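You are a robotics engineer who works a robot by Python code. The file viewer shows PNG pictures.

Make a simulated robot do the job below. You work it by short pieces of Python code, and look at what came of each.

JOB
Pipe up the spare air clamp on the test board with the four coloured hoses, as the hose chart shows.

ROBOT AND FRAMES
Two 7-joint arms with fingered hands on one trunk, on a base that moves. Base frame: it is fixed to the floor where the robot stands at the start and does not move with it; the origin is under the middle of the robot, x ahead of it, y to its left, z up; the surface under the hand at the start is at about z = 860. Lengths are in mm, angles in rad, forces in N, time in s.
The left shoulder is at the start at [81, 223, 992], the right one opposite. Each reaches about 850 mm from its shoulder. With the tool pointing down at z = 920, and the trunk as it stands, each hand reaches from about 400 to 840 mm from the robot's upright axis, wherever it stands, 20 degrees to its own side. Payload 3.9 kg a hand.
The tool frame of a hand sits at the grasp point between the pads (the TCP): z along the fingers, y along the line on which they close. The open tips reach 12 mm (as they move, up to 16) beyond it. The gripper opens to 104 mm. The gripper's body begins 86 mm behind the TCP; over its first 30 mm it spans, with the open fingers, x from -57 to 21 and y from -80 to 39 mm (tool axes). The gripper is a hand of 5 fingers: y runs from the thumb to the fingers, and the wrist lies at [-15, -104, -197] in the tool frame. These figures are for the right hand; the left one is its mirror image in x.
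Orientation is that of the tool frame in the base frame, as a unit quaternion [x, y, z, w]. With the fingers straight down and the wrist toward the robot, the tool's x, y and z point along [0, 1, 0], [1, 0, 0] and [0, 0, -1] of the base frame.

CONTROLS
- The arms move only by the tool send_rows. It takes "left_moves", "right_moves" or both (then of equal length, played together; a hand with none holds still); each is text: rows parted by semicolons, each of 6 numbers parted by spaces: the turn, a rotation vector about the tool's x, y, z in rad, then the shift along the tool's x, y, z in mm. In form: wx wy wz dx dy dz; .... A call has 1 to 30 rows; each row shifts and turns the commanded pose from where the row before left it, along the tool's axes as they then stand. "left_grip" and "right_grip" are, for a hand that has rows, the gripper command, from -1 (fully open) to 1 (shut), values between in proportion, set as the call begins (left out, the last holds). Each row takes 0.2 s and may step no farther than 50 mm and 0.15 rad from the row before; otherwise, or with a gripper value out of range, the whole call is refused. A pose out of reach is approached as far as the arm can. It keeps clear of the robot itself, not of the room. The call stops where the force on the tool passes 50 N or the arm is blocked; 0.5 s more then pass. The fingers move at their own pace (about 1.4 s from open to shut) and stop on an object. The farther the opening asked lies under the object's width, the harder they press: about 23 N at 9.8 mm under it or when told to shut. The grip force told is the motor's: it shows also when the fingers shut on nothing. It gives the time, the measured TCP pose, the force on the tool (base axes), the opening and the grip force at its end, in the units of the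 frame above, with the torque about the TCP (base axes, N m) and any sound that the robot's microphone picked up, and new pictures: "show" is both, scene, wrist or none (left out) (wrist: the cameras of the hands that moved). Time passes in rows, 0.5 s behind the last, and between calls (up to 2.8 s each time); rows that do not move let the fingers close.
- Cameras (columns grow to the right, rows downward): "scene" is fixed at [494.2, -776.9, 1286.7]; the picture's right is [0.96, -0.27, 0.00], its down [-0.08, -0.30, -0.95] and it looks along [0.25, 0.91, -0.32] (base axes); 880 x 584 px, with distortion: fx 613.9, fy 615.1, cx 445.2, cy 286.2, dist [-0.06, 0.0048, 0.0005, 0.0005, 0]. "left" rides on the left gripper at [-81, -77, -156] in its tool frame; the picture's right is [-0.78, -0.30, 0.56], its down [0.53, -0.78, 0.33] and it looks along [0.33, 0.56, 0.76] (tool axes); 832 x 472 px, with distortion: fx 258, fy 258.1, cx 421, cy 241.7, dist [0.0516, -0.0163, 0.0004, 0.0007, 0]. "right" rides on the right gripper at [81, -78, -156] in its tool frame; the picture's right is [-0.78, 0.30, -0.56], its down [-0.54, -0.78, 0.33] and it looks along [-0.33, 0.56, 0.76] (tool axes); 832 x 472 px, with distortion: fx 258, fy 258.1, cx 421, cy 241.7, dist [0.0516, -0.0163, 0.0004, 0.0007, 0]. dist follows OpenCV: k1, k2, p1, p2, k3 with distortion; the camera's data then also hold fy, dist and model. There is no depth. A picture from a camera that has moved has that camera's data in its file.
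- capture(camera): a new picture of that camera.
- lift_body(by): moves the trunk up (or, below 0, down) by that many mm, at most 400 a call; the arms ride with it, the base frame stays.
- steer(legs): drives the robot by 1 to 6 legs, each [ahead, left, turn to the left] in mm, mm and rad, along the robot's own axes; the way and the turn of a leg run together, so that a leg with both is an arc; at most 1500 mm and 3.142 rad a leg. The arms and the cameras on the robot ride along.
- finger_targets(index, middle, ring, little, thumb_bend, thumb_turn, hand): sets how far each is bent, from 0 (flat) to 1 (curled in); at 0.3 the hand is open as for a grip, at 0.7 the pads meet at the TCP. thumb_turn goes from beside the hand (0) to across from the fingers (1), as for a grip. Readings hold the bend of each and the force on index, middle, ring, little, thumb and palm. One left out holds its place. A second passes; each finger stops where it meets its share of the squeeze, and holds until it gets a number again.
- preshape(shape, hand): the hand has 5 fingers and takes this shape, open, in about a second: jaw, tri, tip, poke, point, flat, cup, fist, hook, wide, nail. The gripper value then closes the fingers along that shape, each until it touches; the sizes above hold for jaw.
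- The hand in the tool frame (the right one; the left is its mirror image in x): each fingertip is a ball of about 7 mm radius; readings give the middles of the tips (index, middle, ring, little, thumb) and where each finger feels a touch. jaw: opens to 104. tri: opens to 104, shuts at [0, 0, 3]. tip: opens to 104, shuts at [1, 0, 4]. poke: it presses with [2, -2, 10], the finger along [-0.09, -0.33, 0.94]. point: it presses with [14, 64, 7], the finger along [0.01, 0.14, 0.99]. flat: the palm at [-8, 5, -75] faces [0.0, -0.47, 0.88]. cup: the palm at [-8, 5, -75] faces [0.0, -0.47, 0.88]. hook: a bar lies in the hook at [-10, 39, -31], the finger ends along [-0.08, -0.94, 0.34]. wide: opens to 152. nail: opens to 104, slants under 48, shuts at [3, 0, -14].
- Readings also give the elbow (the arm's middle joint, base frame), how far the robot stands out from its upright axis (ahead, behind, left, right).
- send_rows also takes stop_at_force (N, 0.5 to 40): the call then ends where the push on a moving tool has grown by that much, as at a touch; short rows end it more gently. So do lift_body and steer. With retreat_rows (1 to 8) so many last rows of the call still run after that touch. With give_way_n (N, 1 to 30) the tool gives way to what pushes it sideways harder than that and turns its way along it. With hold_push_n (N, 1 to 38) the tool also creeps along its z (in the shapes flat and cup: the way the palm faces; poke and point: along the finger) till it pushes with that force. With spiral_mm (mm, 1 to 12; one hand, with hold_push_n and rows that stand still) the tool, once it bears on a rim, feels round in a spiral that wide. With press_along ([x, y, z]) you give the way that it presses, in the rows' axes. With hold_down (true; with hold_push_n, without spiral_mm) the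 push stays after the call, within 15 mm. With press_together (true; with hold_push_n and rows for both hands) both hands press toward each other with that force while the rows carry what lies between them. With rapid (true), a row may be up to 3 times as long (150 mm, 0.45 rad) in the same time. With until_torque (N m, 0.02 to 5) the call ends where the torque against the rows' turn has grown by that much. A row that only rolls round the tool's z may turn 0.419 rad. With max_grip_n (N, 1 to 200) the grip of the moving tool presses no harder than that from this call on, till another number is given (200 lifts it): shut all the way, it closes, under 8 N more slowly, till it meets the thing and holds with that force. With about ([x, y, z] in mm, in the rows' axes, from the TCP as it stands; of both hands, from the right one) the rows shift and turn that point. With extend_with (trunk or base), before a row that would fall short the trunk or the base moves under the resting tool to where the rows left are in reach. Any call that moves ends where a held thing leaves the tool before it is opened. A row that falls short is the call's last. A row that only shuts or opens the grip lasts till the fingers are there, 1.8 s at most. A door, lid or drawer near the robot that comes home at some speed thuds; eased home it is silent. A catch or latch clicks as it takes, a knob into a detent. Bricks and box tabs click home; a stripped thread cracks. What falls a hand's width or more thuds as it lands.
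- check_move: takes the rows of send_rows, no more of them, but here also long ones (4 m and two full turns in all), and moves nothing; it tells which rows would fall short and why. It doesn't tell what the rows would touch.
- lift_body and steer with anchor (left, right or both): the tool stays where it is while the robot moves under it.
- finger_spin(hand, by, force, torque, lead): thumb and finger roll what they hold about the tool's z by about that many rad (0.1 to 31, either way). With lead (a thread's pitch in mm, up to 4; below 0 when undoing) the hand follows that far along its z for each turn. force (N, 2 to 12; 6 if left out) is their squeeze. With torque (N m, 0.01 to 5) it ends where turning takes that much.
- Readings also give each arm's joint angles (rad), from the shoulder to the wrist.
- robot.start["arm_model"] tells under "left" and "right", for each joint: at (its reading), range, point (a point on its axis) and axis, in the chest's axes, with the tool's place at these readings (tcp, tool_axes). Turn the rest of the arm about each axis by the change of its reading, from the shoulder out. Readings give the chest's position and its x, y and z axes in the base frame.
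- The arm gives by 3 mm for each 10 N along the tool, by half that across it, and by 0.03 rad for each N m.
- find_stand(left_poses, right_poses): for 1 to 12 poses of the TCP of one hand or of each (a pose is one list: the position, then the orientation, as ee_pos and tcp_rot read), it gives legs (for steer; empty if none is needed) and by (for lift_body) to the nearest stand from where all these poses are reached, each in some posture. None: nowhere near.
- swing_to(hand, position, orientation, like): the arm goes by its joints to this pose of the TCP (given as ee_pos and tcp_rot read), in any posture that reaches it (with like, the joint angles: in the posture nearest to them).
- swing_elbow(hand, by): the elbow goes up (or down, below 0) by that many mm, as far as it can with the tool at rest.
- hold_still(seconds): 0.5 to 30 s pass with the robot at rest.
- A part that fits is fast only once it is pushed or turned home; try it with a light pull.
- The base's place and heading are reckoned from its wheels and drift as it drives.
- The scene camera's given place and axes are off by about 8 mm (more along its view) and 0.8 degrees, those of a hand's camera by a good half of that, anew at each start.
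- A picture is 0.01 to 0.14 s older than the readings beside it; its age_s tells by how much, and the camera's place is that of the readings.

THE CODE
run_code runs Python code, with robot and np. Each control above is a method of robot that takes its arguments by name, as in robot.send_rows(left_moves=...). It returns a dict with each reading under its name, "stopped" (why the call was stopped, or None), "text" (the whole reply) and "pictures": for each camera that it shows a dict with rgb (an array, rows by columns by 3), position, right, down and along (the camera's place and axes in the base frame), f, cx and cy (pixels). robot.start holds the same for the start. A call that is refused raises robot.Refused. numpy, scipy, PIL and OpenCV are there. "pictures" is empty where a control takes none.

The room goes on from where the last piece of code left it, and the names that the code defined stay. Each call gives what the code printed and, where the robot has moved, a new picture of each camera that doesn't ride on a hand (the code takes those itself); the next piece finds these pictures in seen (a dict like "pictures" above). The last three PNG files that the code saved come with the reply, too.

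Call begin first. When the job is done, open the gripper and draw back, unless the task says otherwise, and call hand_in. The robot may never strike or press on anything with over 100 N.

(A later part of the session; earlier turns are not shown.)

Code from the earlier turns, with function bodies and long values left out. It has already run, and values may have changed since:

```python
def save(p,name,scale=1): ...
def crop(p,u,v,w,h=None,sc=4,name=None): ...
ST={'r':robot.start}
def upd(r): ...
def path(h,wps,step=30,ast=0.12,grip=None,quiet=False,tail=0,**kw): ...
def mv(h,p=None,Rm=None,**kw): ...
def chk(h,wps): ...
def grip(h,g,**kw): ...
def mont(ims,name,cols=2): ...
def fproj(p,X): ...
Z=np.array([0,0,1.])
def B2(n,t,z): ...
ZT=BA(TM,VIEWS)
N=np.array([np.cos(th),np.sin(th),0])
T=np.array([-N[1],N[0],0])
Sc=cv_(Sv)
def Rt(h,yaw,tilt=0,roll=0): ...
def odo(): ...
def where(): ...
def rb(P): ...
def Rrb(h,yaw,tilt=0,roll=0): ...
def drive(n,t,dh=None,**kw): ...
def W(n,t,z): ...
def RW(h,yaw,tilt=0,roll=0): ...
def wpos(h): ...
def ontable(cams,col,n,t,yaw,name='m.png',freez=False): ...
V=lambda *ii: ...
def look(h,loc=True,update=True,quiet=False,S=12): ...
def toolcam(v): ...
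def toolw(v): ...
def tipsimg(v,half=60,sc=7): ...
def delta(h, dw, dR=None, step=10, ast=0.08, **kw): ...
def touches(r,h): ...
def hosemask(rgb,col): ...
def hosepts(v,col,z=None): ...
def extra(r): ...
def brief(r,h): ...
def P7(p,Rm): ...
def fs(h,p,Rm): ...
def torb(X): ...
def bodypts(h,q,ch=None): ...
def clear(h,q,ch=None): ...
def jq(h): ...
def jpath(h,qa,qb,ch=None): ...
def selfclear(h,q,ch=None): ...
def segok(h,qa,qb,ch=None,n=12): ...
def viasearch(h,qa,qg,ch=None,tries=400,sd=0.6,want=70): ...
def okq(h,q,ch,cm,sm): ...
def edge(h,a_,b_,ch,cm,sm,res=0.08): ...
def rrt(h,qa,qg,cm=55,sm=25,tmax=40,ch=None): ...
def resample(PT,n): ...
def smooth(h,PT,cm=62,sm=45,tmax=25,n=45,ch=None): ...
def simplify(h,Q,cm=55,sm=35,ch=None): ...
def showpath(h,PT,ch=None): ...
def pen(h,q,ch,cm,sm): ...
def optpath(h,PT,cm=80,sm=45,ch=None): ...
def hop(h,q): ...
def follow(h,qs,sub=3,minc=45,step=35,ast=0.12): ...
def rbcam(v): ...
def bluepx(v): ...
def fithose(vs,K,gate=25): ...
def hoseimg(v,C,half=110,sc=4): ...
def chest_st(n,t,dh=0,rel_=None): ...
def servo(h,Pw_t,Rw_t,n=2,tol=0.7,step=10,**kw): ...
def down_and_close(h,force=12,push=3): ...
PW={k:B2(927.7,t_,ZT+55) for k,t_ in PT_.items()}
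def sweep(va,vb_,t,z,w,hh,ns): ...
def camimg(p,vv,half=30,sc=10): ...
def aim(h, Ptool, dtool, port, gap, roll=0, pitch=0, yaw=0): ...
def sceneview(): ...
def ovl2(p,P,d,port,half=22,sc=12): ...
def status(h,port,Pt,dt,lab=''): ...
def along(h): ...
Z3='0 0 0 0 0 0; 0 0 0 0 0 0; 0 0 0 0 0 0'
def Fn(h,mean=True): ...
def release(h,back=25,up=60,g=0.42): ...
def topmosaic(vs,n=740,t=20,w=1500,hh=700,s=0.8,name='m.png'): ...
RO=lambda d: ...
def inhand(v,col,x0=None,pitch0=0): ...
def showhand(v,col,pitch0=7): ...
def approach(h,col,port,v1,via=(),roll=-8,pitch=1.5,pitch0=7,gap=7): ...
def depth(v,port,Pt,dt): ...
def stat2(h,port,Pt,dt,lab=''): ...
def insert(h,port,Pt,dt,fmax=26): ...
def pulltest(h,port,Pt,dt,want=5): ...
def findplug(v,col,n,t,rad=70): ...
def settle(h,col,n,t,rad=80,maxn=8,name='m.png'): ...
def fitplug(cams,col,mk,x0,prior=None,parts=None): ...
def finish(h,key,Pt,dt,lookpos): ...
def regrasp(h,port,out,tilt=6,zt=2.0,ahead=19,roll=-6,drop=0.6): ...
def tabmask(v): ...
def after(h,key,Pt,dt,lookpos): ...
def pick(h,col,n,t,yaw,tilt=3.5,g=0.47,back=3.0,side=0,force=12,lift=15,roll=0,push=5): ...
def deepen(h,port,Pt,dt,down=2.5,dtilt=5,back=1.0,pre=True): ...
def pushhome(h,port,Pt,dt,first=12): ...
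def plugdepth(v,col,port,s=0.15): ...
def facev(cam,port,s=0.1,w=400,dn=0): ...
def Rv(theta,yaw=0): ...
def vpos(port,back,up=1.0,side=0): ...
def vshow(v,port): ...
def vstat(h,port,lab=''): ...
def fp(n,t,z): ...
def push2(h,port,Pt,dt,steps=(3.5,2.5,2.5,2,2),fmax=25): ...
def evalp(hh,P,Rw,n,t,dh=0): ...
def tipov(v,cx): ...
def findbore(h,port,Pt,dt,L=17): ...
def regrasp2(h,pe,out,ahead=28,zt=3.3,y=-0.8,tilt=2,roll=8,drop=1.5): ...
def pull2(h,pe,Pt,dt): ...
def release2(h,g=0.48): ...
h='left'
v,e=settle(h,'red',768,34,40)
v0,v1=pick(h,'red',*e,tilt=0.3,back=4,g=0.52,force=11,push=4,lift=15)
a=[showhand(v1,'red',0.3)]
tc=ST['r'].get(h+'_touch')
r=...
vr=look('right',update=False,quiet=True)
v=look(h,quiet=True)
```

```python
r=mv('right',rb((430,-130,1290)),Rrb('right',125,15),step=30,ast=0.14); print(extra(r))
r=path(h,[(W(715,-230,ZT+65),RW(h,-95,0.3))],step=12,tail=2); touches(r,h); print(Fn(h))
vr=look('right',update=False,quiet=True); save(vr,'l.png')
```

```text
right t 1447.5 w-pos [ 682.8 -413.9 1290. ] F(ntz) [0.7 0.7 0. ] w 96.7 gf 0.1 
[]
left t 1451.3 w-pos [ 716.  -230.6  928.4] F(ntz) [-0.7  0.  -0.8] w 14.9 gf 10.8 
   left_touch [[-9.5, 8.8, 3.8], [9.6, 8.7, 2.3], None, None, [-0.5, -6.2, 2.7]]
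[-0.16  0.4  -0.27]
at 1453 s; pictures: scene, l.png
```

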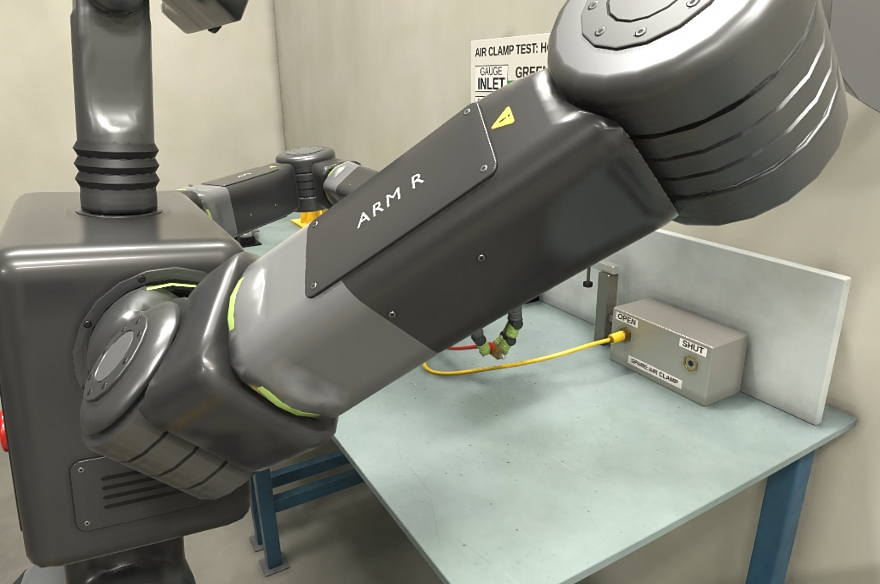

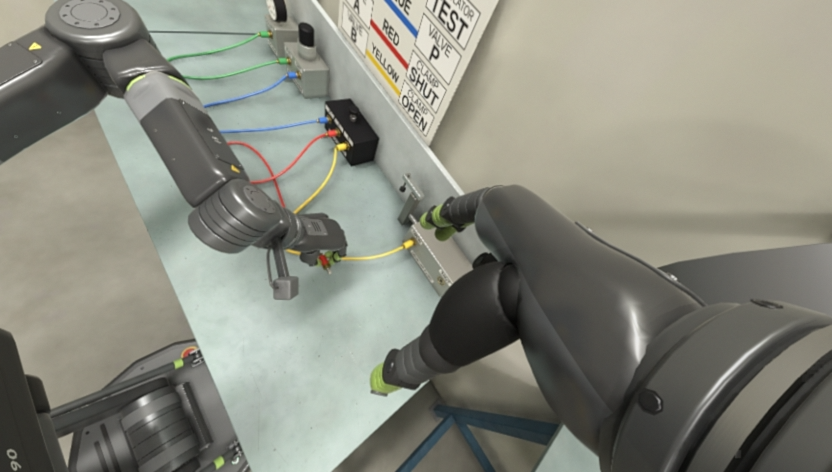

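```python
ims=[]
for tt,zz in ((-330,75),(-400,80)):
    r=mv(h,W(705,tt,ZT+zz),RW(h,-95,0.3),step=10,tail=2); touches(r,h); print(Fn(h))
    vr=look('right',update=False,quiet=True); ims.append(crop(vr,300,200,260,260,3))
    if np.linalg.norm(Fn(h))>3: break
mont(ims,'m.png',2)
```

```text
left t 1457.6 w-pos [ 704.7 -331.7  936.6] F(ntz) [ 0.2  1.1 -0.9] w 14.9 gf 10.8 
   left_touch [[-9.6, 9.8, 3.1], [7.9, 8.3, 3.8], None, None, [-1.7, -6.0, 2.5]]
[ 0.14  0.29 -0.63]
left t 1461.3 w-pos [ 706.2 -397.3  944.1] F(ntz) [ 0.  -0.2 -1.2] w 15.0 gf 11.1 
   left_touch [[-9.0, 8.6, 2.6], [8.2, 7.5, 4.0], None, None, [-0.7, -6.4, 2.8]]
[ 0.1   0.08 -0.66]
at 1462 s; pictures: scene, m.png
```

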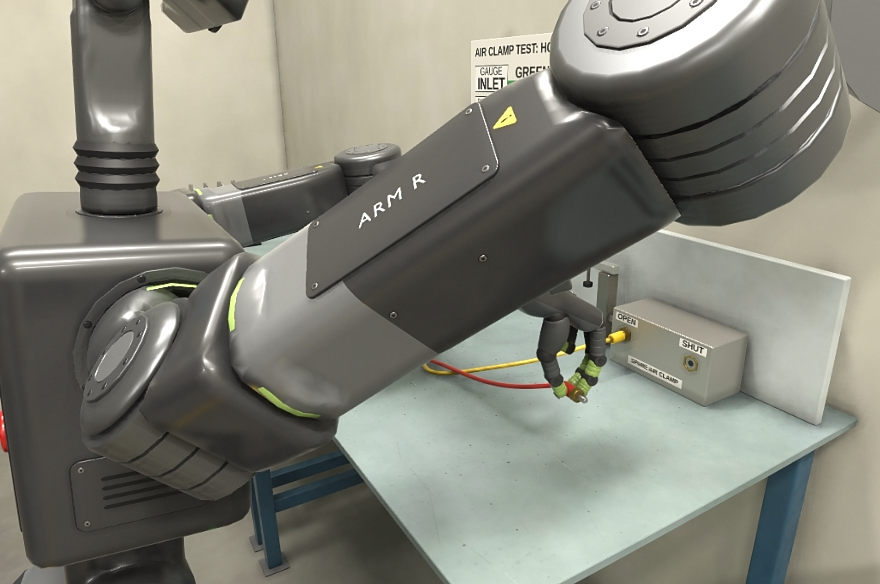

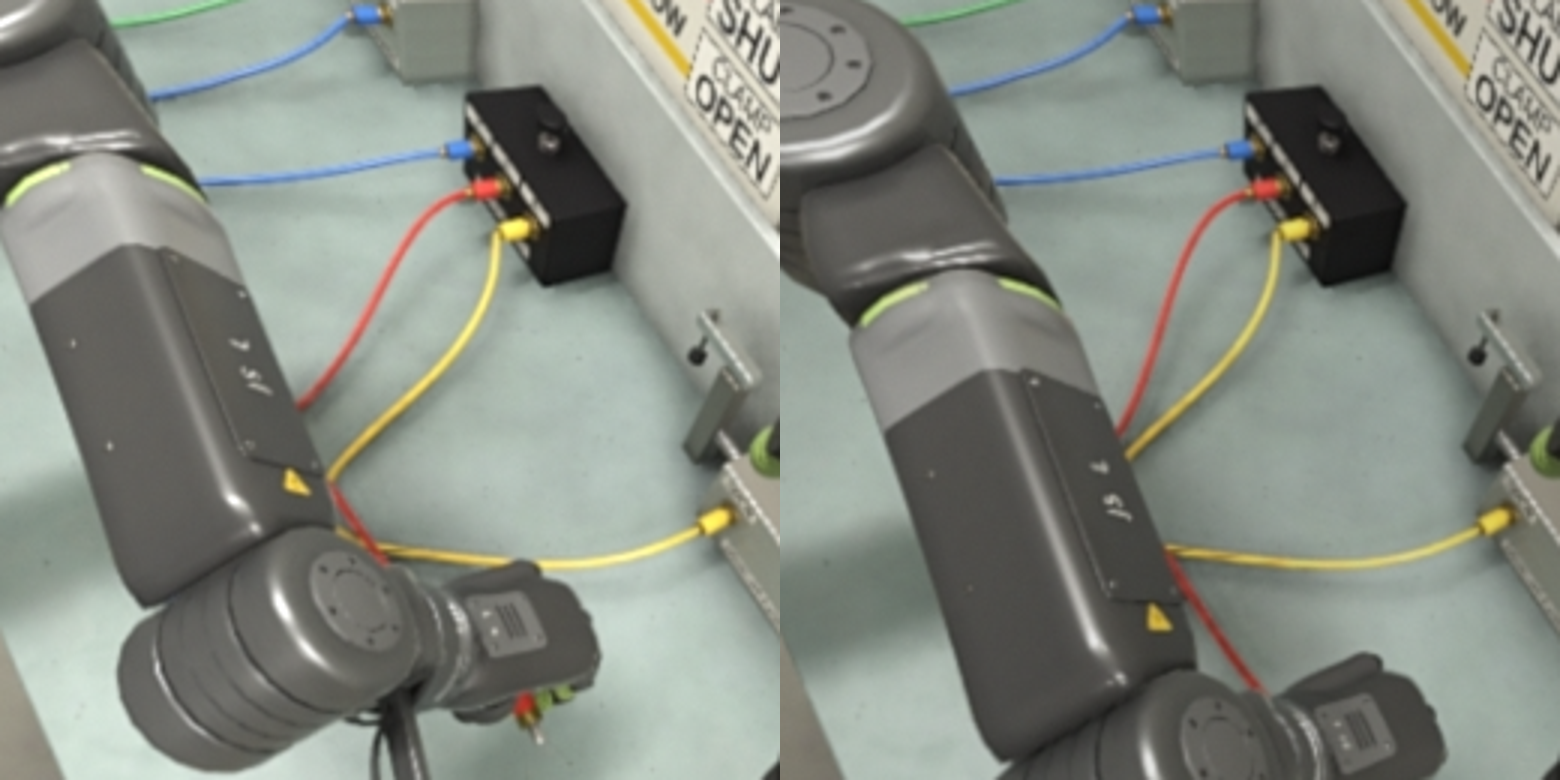

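```python
v=look(h,quiet=True); save(v,'l.png')
r=mv('right',rb((530,-60,1290)),Rrb('right',110,15),step=30,ast=0.14,tail=1); print(extra(r),clear('right',jq('right')))
vr=look('right',update=False,quiet=True); save(vr,'m.png')
```

```text
right t 1467.6 w-pos [ 781.8 -340.5 1290. ] F(ntz) [ 0.1 -0.6 -0.1] w 96.7 gf 0.0 
[] (16, 7, 1)
at 1468 s; pictures: scene, l.png, m.png
```

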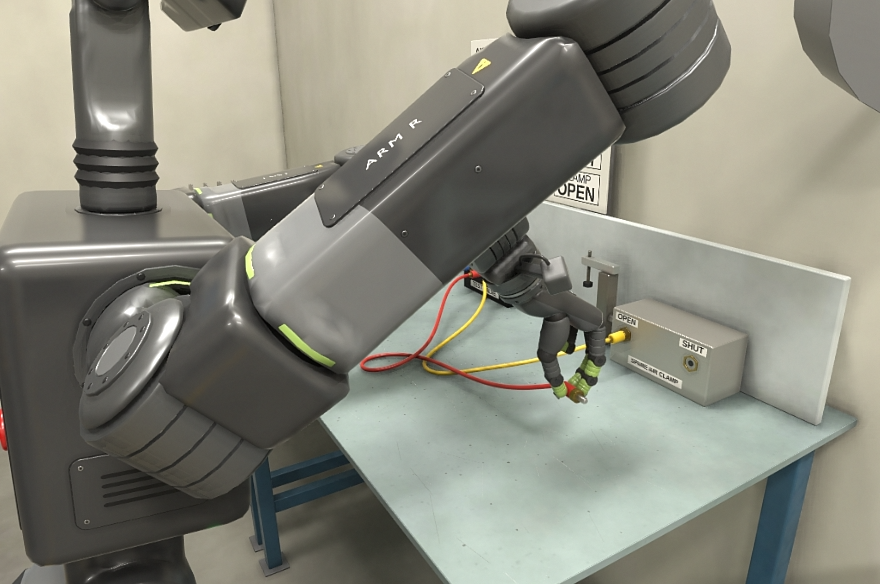

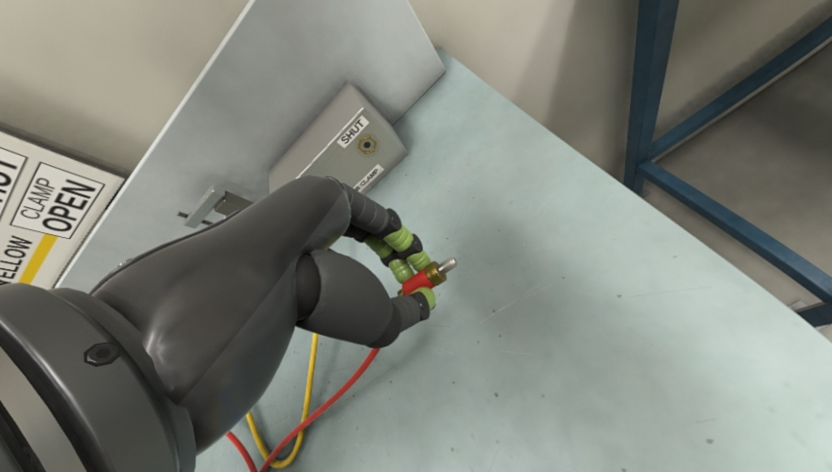

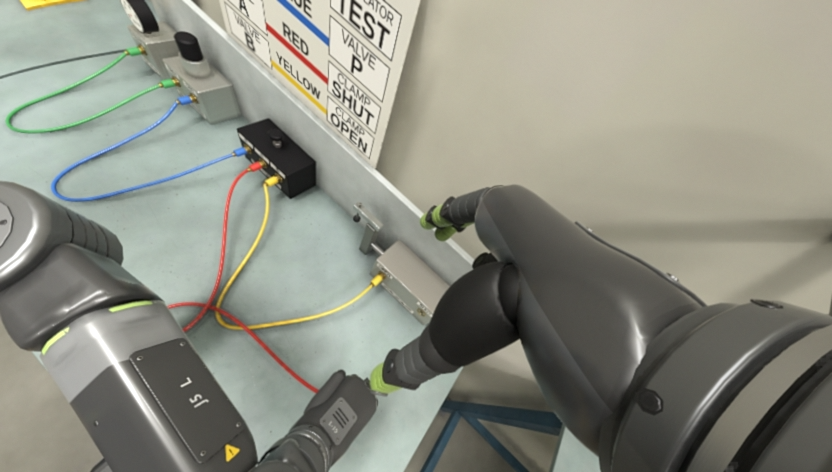

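```python
ims=[]
for nn,tt,zz in ((690,-450,100),(670,-500,110)):
    r=mv(h,W(nn,tt,ZT+zz),RW(h,-100,0.3),step=10,tail=2); touches(r,h); print(Fn(h),extra(r),jq(h))
    ims.append(crop(sceneview(),480,350,300,200,3))
    if np.linalg.norm(Fn(h))>2.5 or extra(r): break
mont(ims,'m.png',2)
```

```text
left t 1472.3 w-pos [ 689.  -450.9  962.4] F(ntz) [ 0.9  0.  -0.7] w 12.7 gf 11.3 
   left_touch [[-10.4, 9.2, 3.6], [9.6, 7.8, 4.6], None, None, [-1.6, -6.0, 3.8]]
[ 0.38 -0.39 -0.44] [] [ 1.84 -0.11 -1.54  1.61  1.09 -1.55  1.54]
left t 1474.7 w-pos [ 669.4 -501.6  973.3] F(ntz) [ 0.1 -0.  -0.1] w 13.5 gf 11.1 
   left_touch [[-10.5, 8.6, 4.6], [8.2, 7.4, 3.9], None, None, [-0.5, -5.7, 3.2]]
[ 0.15  0.33 -0.31] [] [ 1.87 -0.26 -1.52  1.47  1.11 -1.57  1.55]
at 1475 s; pictures: scene, m.png
```

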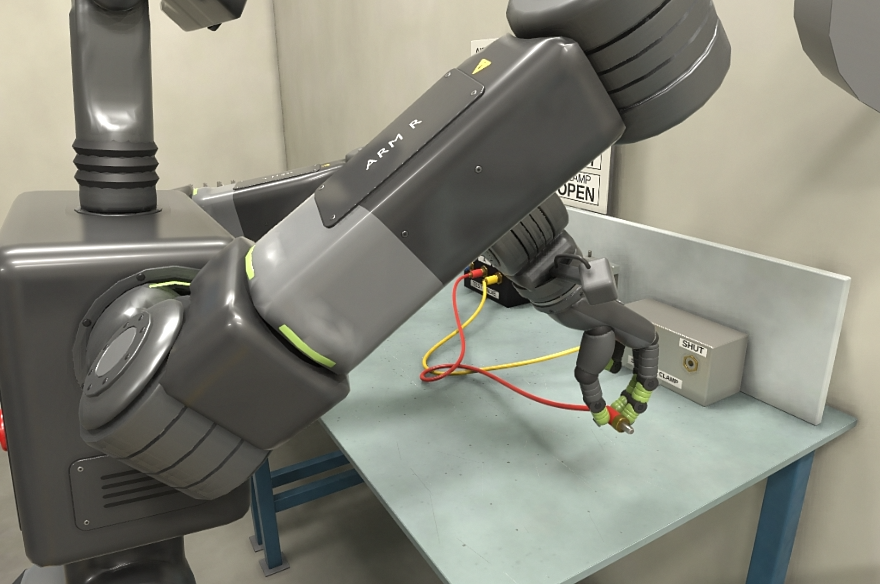

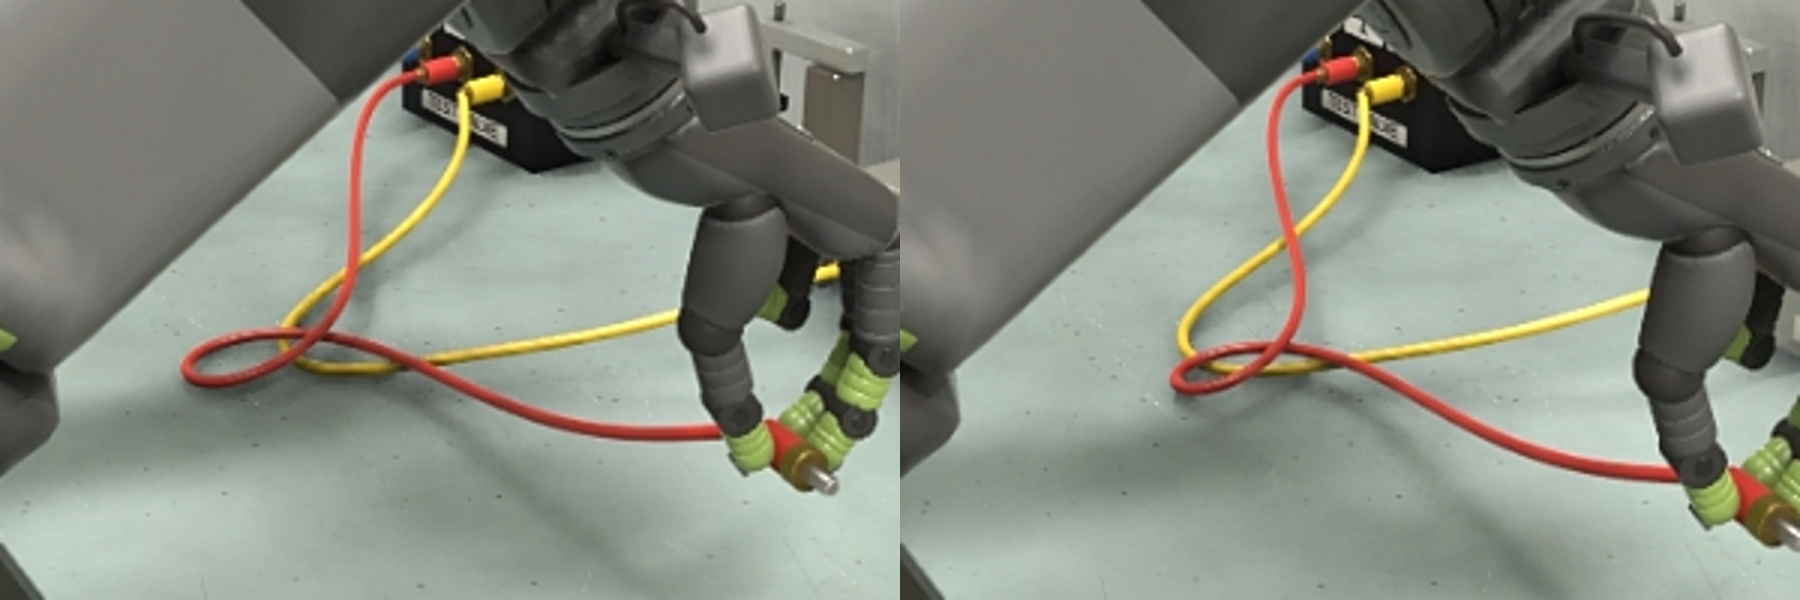

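```python
wp=[(W(690,-420,ZT+70),RW(h,-75,0.3)),(W(705,-350,ZT+40),RW(h,-35,0.3)),(W(712,-330,ZT+24),RW(h,-15,0.3))]
c=chk(h,wp+[(W(712,-330,ZT+8),None)])
r=path(h,wp,step=12,ast=0.09,tail=1); touches(r,h); print(extra(r),jq(h))
r=delta(h,-Z*18,step=2,stop_at_force=2.5,quiet=True); print(wpos(h)[2]-ZT)
r=grip(h,0.5); r=upd(robot.hold_still(seconds=1)); r=delta(h,Z*60,step=6,tail=1); v=look(h,quiet=True); save(v,'l.png')
```

```text
every row is in reach
left fingertips at the last pose, as now bent (base frame): [[790.0, -101.0, 867.0], [773.0, -102.0, 868.0], [756.0, -120.0, 936.0], [744.0, -122.0, 941.0], [783.0, -127.0, 869.0]]
left t 1482.0 w-pos [ 712.8 -329.4  886.6] F(ntz) [ 0.1 -0.9  0. ] w 13.5 gf 11.1 
   left_touch [[-10.0, 8.8, 3.9], [6.9, 8.0, 4.4], None, None, [-1.9, -6.2, 4.1]]
[] [ 1.76 -0.16 -1.73  1.31  1.45 -2.02  2.73]
left t 1484.7 w-pos [ 712.5 -329.3  873.4] F(ntz) [0.4 0.1 0.9] w 14.1 gf 10.7 ["stopped in row 9 (left hand): the force on the tool changed by as much as was asked; the commanded pose now lies on the row's line, as far along as the tool got"]
10.579512284797602
left t 1490.3 w-pos [ 711.9 -328.6  931.9] F(ntz) [-0.1 -0.7  0.3] w 27.1 gf 0.0
at 1491 s; pictures: scene, l.png
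```

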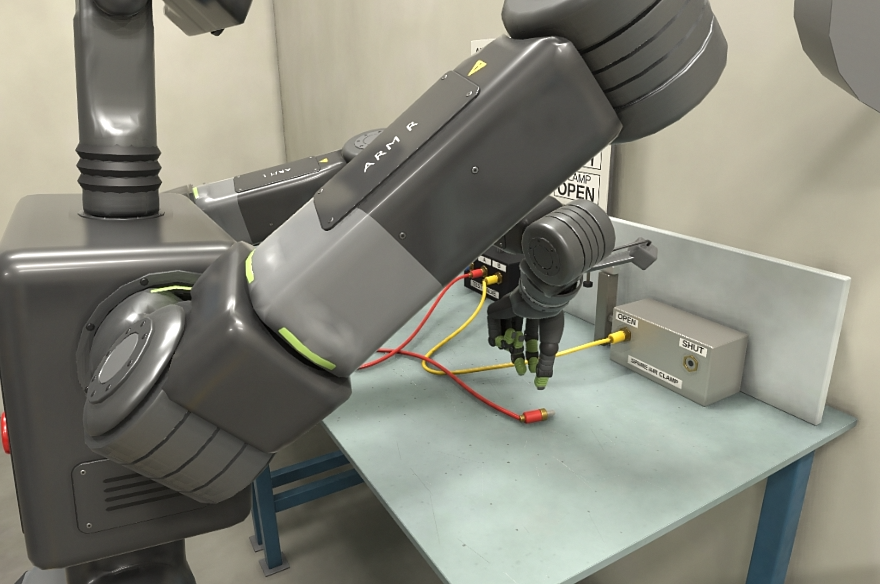

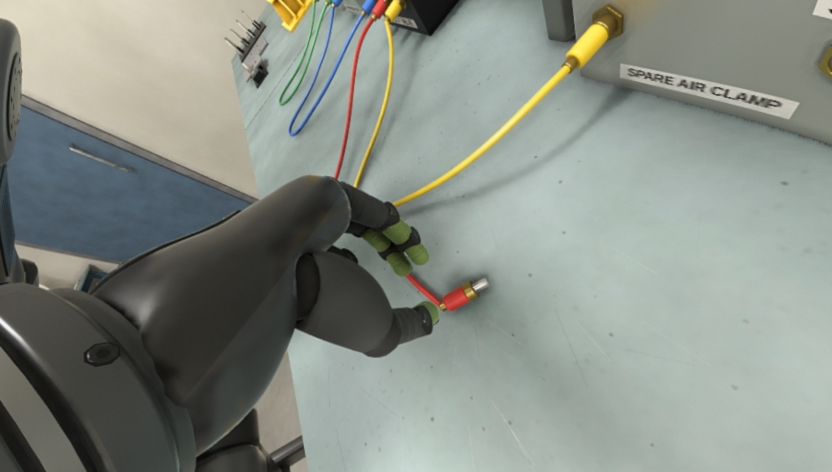

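```python
e=ontable([v['w']],'red',714,-329,-15,name=None)
r=path(h,[(W(712,-300,ZT+120),RW(h,-40,0)),(W(700,-30,ZT+150),RW(h,-85,0))],step=25,tail=1); print(extra(r),jq(h)); va=look(h,quiet=True)
r=mv(h,W(720,60,1100),RW(h,-75,0),step=25,tail=1); vb=look(h,quiet=True); save(vb,'l.png')
r=mv('right',rb((450,-150,1290)),Rrb('right',85,15),step=30,ast=0.14,tail=1); print(extra(r),clear('right',jq('right')))
drive(255,10)
s_=sceneview(); topmosaic([va,vb],n=730,t=-120,w=1100,hh=750,s=0.6,name='t.png')
```

```text
red centre n,t [ 713.91 -329.34] yaw -14.9 
left t 1497.5 w-pos [ 699.9  -29.9 1012.9] F(ntz) [-0.3 -0.5  0.2] w 27.1 gf 0.0 
[] [ 2.23  1.12 -1.81  2.19  1.32 -1.38  1.18]
left t 1500.8 w-pos [ 719.8   61.1 1100.3] F(ntz) [-0.4  0.8  0. ] w 27.1 gf 0.0 
right t 1505.1 w-pos [ 705.3 -434.8 1289.2] F(ntz) [-0.1 -0.1 -0.1] w 96.7 gf 0.1 
[] (22, 7, 4)
drive None now (array([258.84,  18.  ]), np.float64(0.5609640653130068)) t 1508.0
at 1509 s; pictures: scene, l.png, t.png
```

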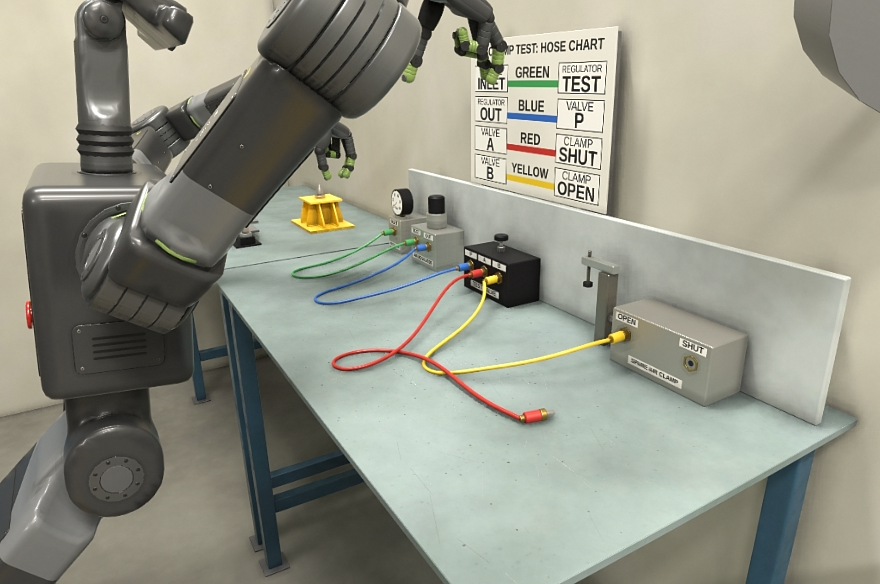

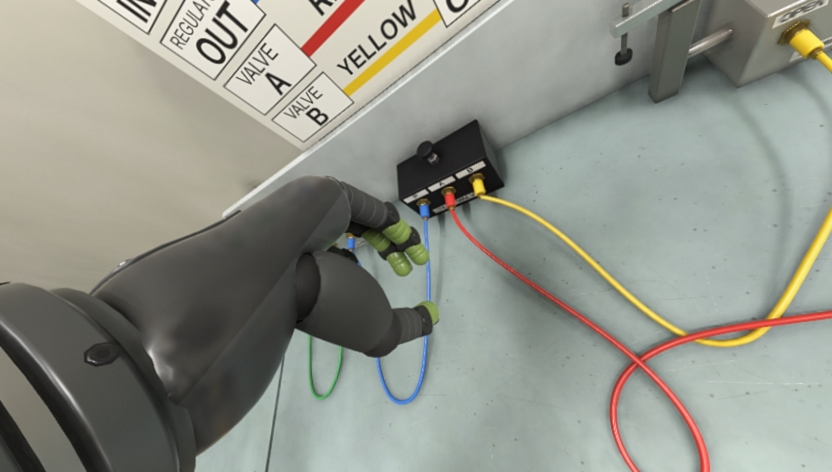

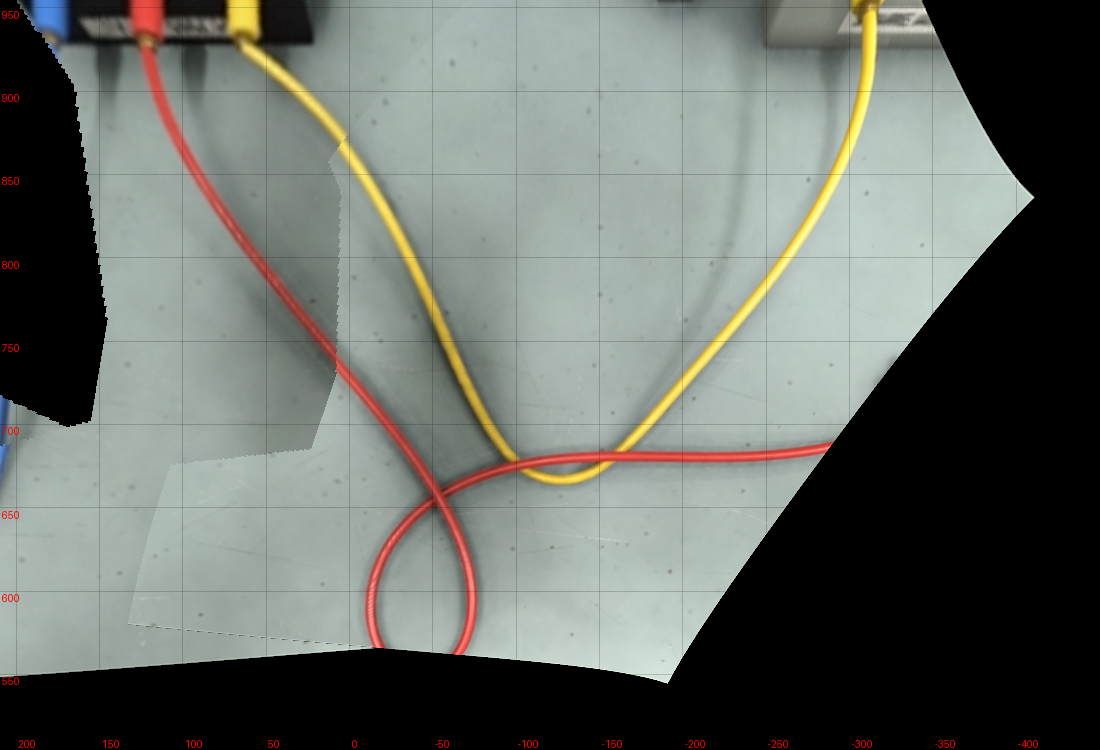

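```python
h='right'; port=PW['SHUT']
r=path(h,[(W(730,-280,1120),RW(h,45,5)),(W(714,-329,ZT+70),RW(h,-15,0.3))],grip=0.52,step=25,tail=1); print(extra(r),jq(h))
v=look(h,S=20); v,e=settle(h,'red',714,-329,40)
via=[(W(740,-340,ZT+50),RW(h,-12,0.5)),(W(820,-385,ZT+62),RW(h,-3,1.5,4))]
c=chk(h,[(W(e[0],e[1],ZT+8),RW(h,e[2],0.3))]+via+[(W(908,-398,ZT+54),RW(h,0,2.5,8))])
```

```text
right t 1515.0 w-pos [ 714.  -329.2  932. ] F(ntz) [-0.6  0.2  0.1] w 23.7 gf 0.0 
[] [ 2.25  0.77 -2.27  1.79  1.63 -1.81  2.68]
locate n 42 shift [-3.54 -9.7 ] yaw deg -0.35 noise [-0.02 -0.05  0.63 -0.05  0.1  -0.01] res px 0.12
settled after 1 [ 711.8 -329.   -15.2]
red centre n,t [ 713.56 -329.45] yaw -16.6 
every row is in reach
right fingertips at the last pose, as now bent (base frame): [[1004.0, -126.0, 910.0], [988.0, -131.0, 910.0], [965.0, -120.0, 972.0], [954.0, -123.0, 978.0], [985.0, -91.0, 917.0]]
at 1518 s; pictures: scene, m.png
```

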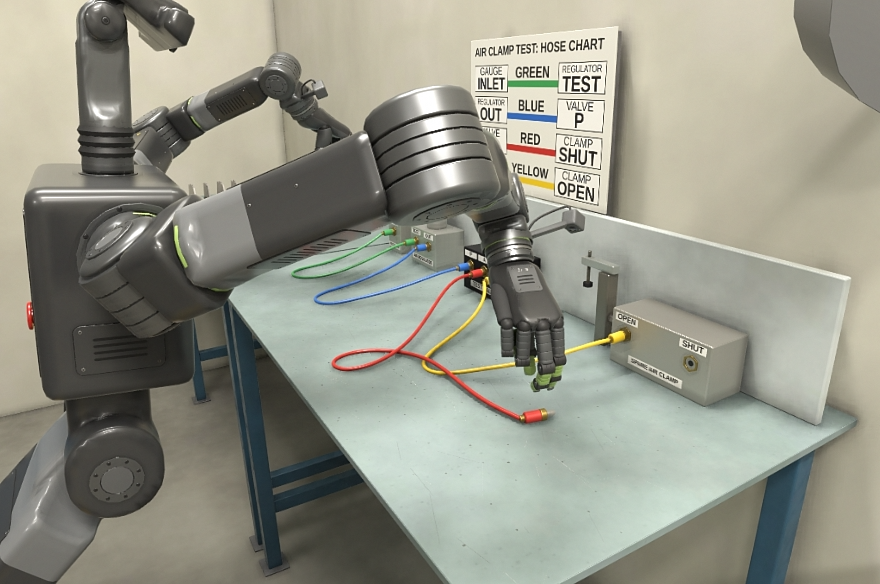

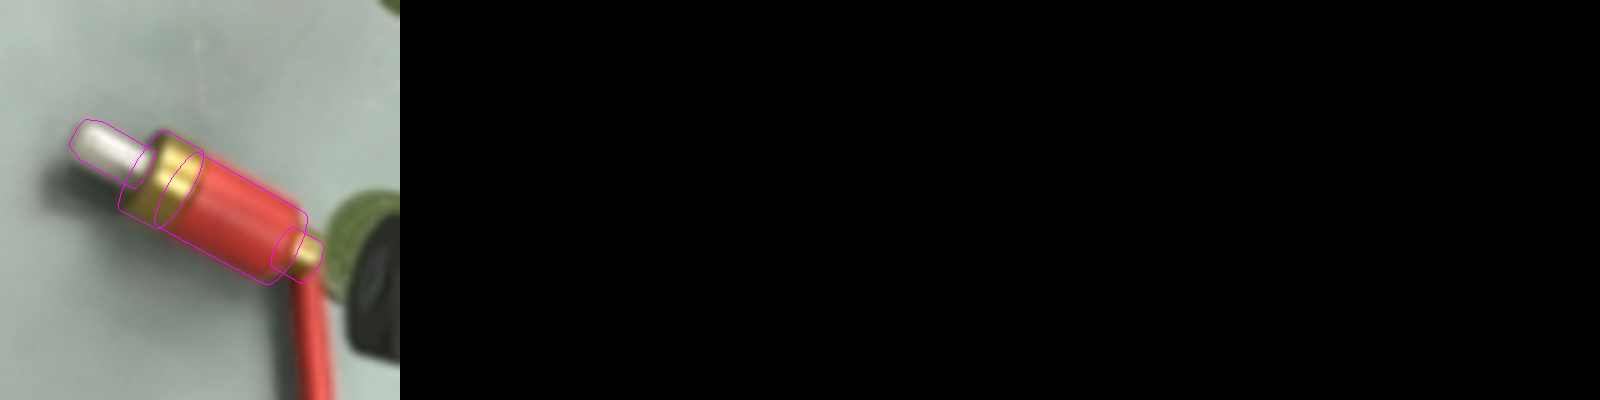

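```python
v0,v1=pick(h,'red',e[0],e[1],-15.5,tilt=0.3,back=4,g=0.52,force=11,push=4,lift=15)
mont([crop(v0,407,280,80,80,5),showhand(v1,'red',0.3),crop(v1,407,280,80,80,5)],'m.png',3)
```

```text
right t 1519.1 w-pos [ 709.  -327.2  908.3] F(ntz) [-0.1 -0.4  0.4] w 23.7 gf 0.1 
servo err ntz [-0.  -0.1 -0.1]
right t 1524.3 w-pos [ 709.4 -327.3  872.4] F(ntz) [-0.8  0.2 -0.1] w 26.8 gf 0.1 ["stopped in row 11 (right hand): the force on the tool changed by as much as was asked; the commanded pose now lies on the row's line, as far along as the tool got"]
  down ff [0.0, 0.5, 0.0, 0.0, 3.6, 0.1] [ 709.23 -326.87  872.1 ]
  tips [[9.3, 10.9, 3.6], [-9.1, 9.1, 3.3], [-24.9, -6.9, -60.6], [-36.0, -7.9, -67.1], [-0.5, -14.7, 2.9]] bend [0.67, 0.68, 0.99, 1.0, 0.66, 1.0] ff [4.8, 6.2, 0.1, 0.1, 16.1, 0.0] w 8.3
   right_touch [[9.1, 6.2, 3.3], [-7.9, 4.9, 3.4], None, None, [-0.1, -11.3, 6.8]]
right t 1528.5 w-pos [ 709.1 -327.6  884.9] F(ntz) [-0.9 -0.  -1. ] w 8.2 gf 10.9 
  tips [[9.3, 10.9, 3.6], [-9.0, 9.9, 4.6], [-24.6, -5.3, -65.0], [-36.8, -5.9, -70.8], [-0.2, -13.7, 2.6]] bend [0.67, 0.68, 1.0, 1.0, 0.66, 1.0] ff [4.9, 6.6, 0.0, 0.0, 11.8, 0.1] w 8.2
   right_touch [[9.0, 5.7, 4.5], [-8.0, 5.0, 3.8], None, None, [-1.0, -9.4, 2.4]]
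  inhand ahead 20.2 y -2.1 z 3.4 yaw 2.7 pitch -2.6 tip [33.1  -0.6   1.93]
at 1529 s; pictures: scene, m.png
```

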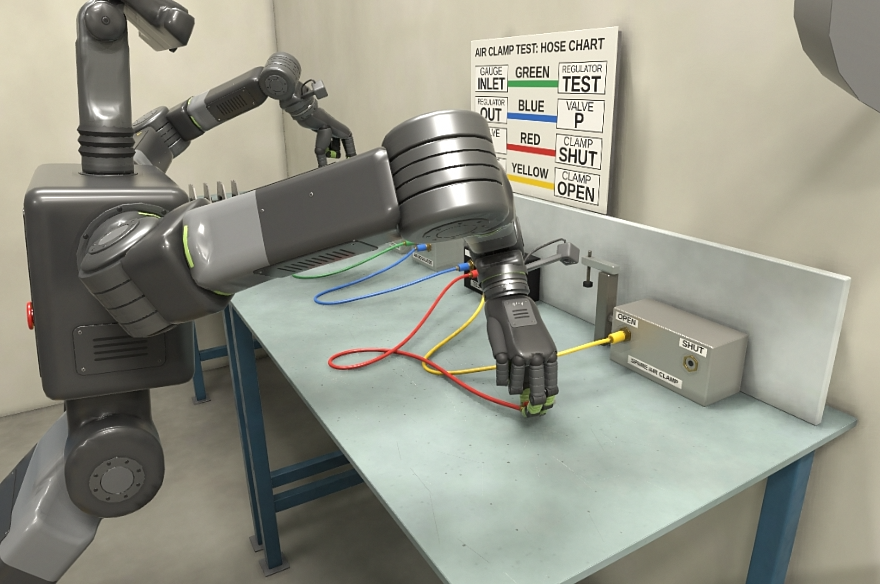

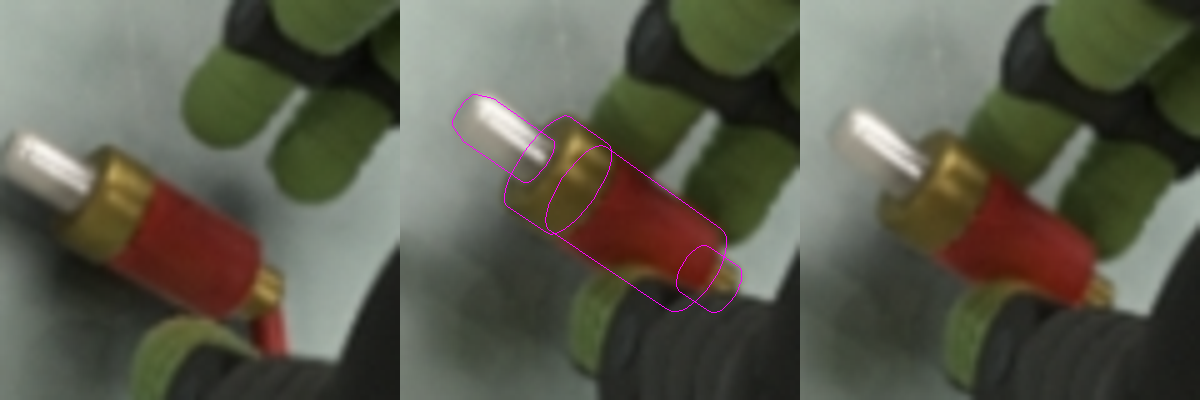

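```python
pe=port-T*0.7-Z*0.8
res=approach(h,'red',pe,v1,via=via,pitch0=0.3,pitch=2.0,roll=-8)
if res: Pt,dt=res
touches(ST['r'],h); print(Fn(h)); v=look(h); save(v,'l.png')
```

```text
right t 1533.1 w-pos [ 866.  -401.9  922.3] F(ntz) [ 0.7  0.4 -0.2] w 8.2 gf 10.6 
locate: too few 2
  inhand ahead 20.9 y -2.3 z 3.4 yaw 3.8 pitch -1.9 tip [33.79 -0.03  2.33]
   right_touch [[9.4, 5.9, 4.0], [-6.7, 4.8, 3.8], None, None, [-0.4, -10.4, 3.0]]
locate: too few 3
locate: too few 3
locate: too few 1
servo err ntz [-0.2 -0.8 -0.3]
[ 1.94  0.58 -2.11  0.91  1.5  -1.52  1.81] cam [ 961. -343. 1083.]
  inhand ahead 20.9 y -2.3 z 3.6 yaw 3.3 pitch -2.2 tip [33.8  -0.36  2.34]
   right_touch [[9.9, 5.8, 3.8], [-6.8, 5.5, 4.4], None, None, [-1.0, -9.7, 3.2]]
[ 0.52 -0.29 -0.65]
locate: too few 1
at 1536 s; pictures: scene, m.png, l.png
```

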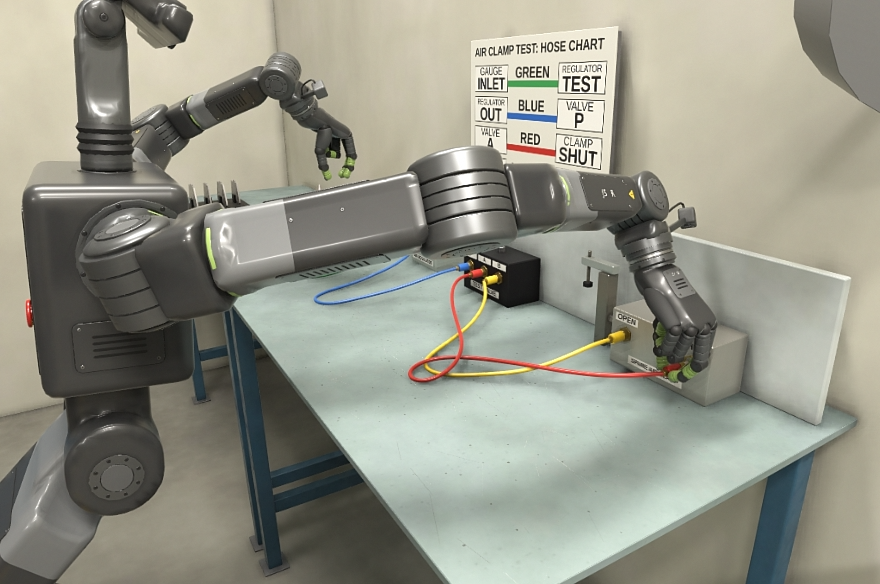

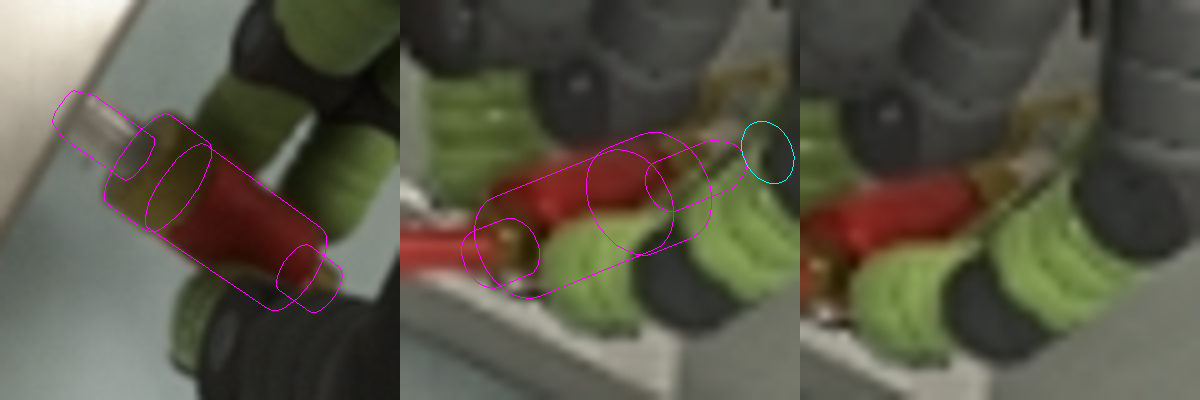

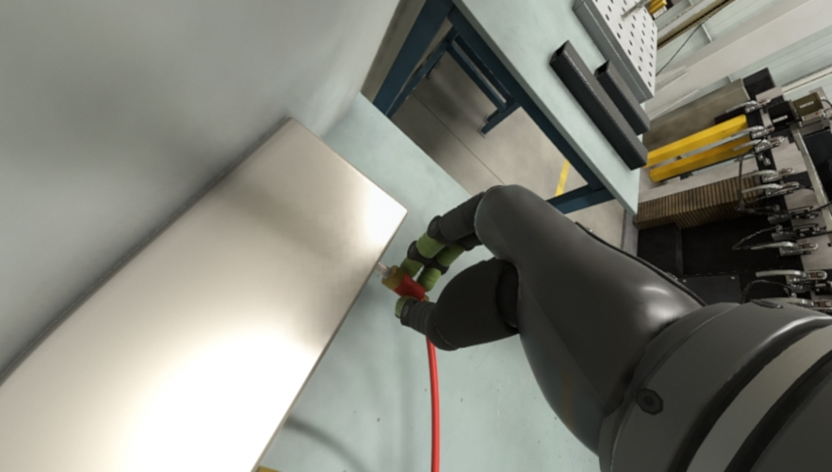

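```python
r=delta(h,N*18,step=1.5,stop_at_force=4,quiet=True); v=stat2(h,pe,Pt,dt,'touch')
mont([crop(v,407,280,80,80,5),crop(sceneview(),*fproj(Sc,port-N*15),50,50,8)],'m.png',3)
```

```text
right t 1538.7 w-pos [ 898.1 -401.8  917.9] F(ntz) [-0.6  0.6 -1.7] w 7.4 gf 10.8 ["stopped in row 10 (right hand): the force on the tool changed by as much as was asked; the commanded pose now lies on the row's line, as far along as the tool got"]
locate: too few 2
touch tip-port [ 4.1 -1.  -1.5] F [-1.2  0.6 -0. ] T [0.02, -0.02, 0.0] ff [5.0, 6.5, 11.7, 0.0] camn 971
at 1539 s; pictures: scene, m.png
```

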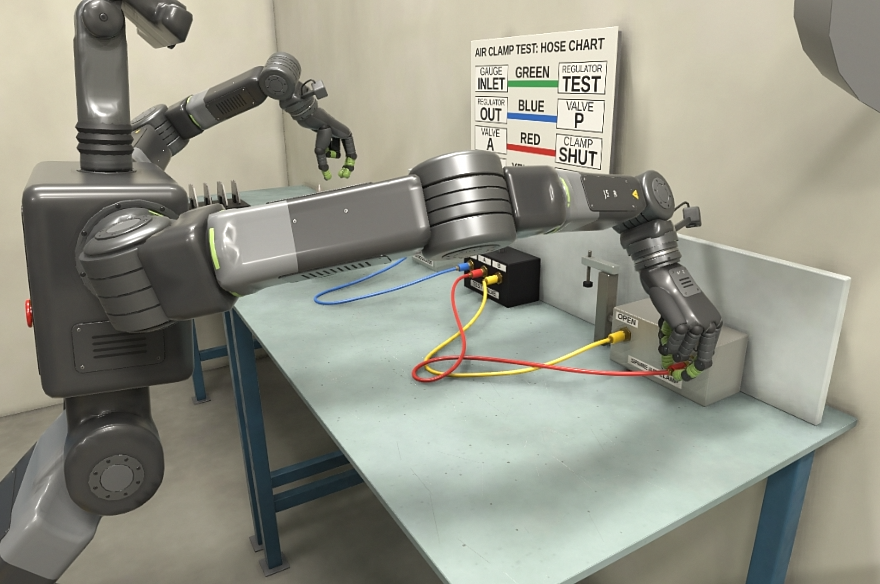

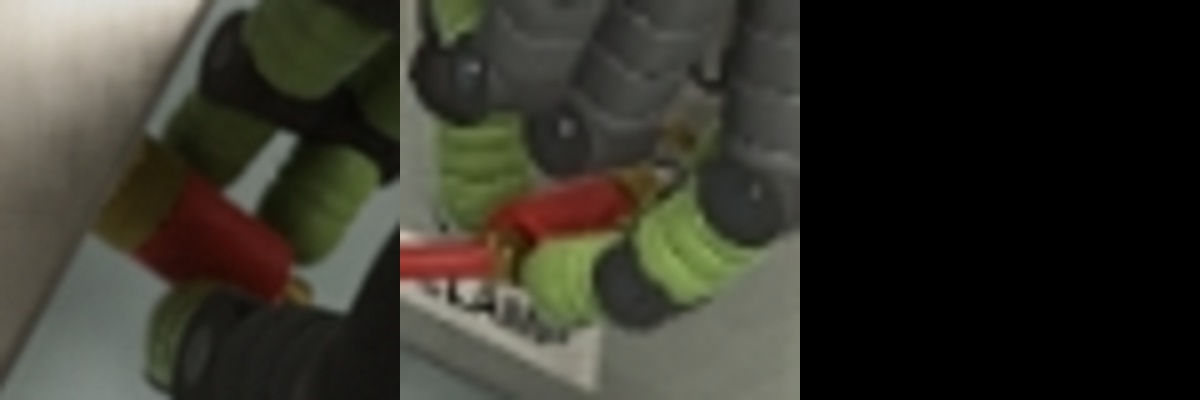

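```python
r=upd(robot.send_rows(**{h+'_moves':Z3},hold_push_n=9,spiral_mm=2.5,press_along=along(h),max_grip_n=14)); print(extra(r)); v=stat2(h,pe,Pt,dt,'spiral'); touches(ST['r'],h)
mont([crop(v,407,280,80,80,5),crop(sceneview(),*fproj(Sc,port-N*15),50,50,8)],'m.png',3)
```

```text
['the right tool went since the first touch: [5.1, 0.5, 0.0]', 'stopped in row 3 (right hand): it sank and bears again, or is held from two sides; the commanded pose is now the measured one']
locate: too few 1
spiral tip-port [ 8.8 -1.1 -1.3] F [-4.9  1.2  0.3] T [-0.01, 0.03, 0.03] ff [4.5, 9.4, 15.0, 0.0] camn 980 
   right_touch [[8.8, 5.5, 3.8], [-8.7, 5.4, 4.4], None, None, [-0.8, -8.9, 3.9]]
at 1555 s; pictures: scene, m.png
```

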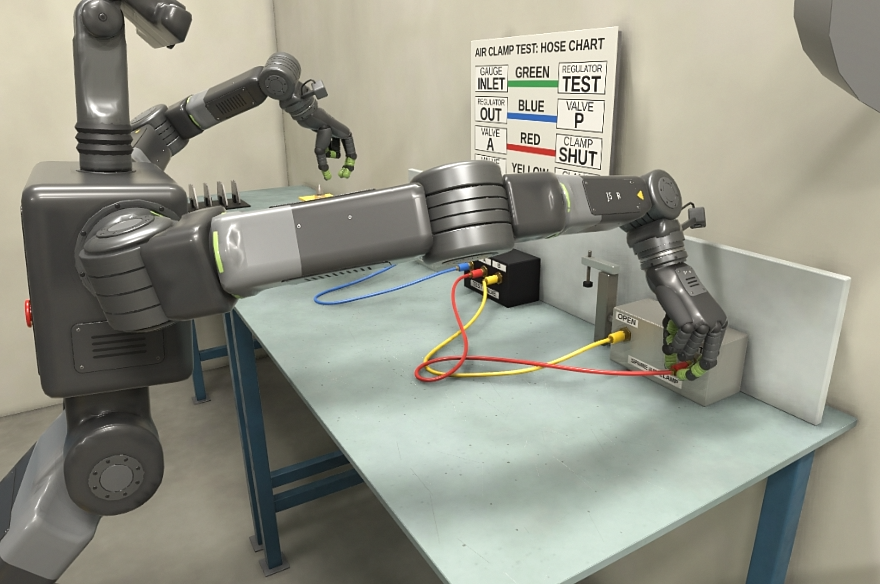

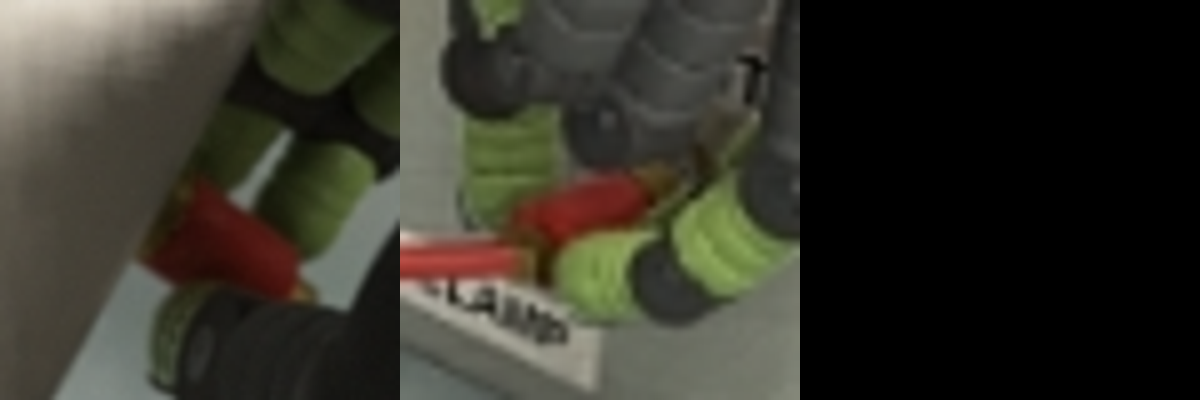

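```python
snap,v=push2(h,pe,Pt,dt,steps=(4,2.5,2.5,2.2,2),fmax=27)
mont([crop(v,407,280,80,80,5),crop(sceneview(),*fproj(Sc,port-N*15),50,50,8)],'m.png',3)
```

```text
locate: too few 2
push tip-port [ 8.7 -3.9 -1.7] F [-12.5  -0.9   1.5] T [-0.03, 0.08, -0.1] ff [10.6, 14.5, 22.9, 0.0] camn 981 
      [[10.0, 3.5, 3.9], [-4.8, 3.5, 4.9], None, None, [-1.2, -10.4, 4.5]]
locate: too few 2
push tip-port [10.2 -3.7  0.9] F [-15.   -1.4   2. ] T [-0.04, 0.04, -0.09] ff [11.2, 13.7, 21.9, 0.0] camn 982 
      [[11.6, 4.3, 4.4], [-6.2, 3.2, 4.7], None, None, [-2.1, -10.2, 5.3]]
locate: too few 1
push tip-port [14.4 -3.3  1.8] F [-14.1  -0.6   3.2] T [0.03, 0.04, -0.06] ff [14.1, 10.3, 21.1, 0.0] camn 986 
      [[9.2, 3.8, 4.6], [-11.2, 2.8, 6.0], None, None, [-4.2, -10.3, 5.1]]
no snap
at 1559 s; pictures: scene, m.png
```

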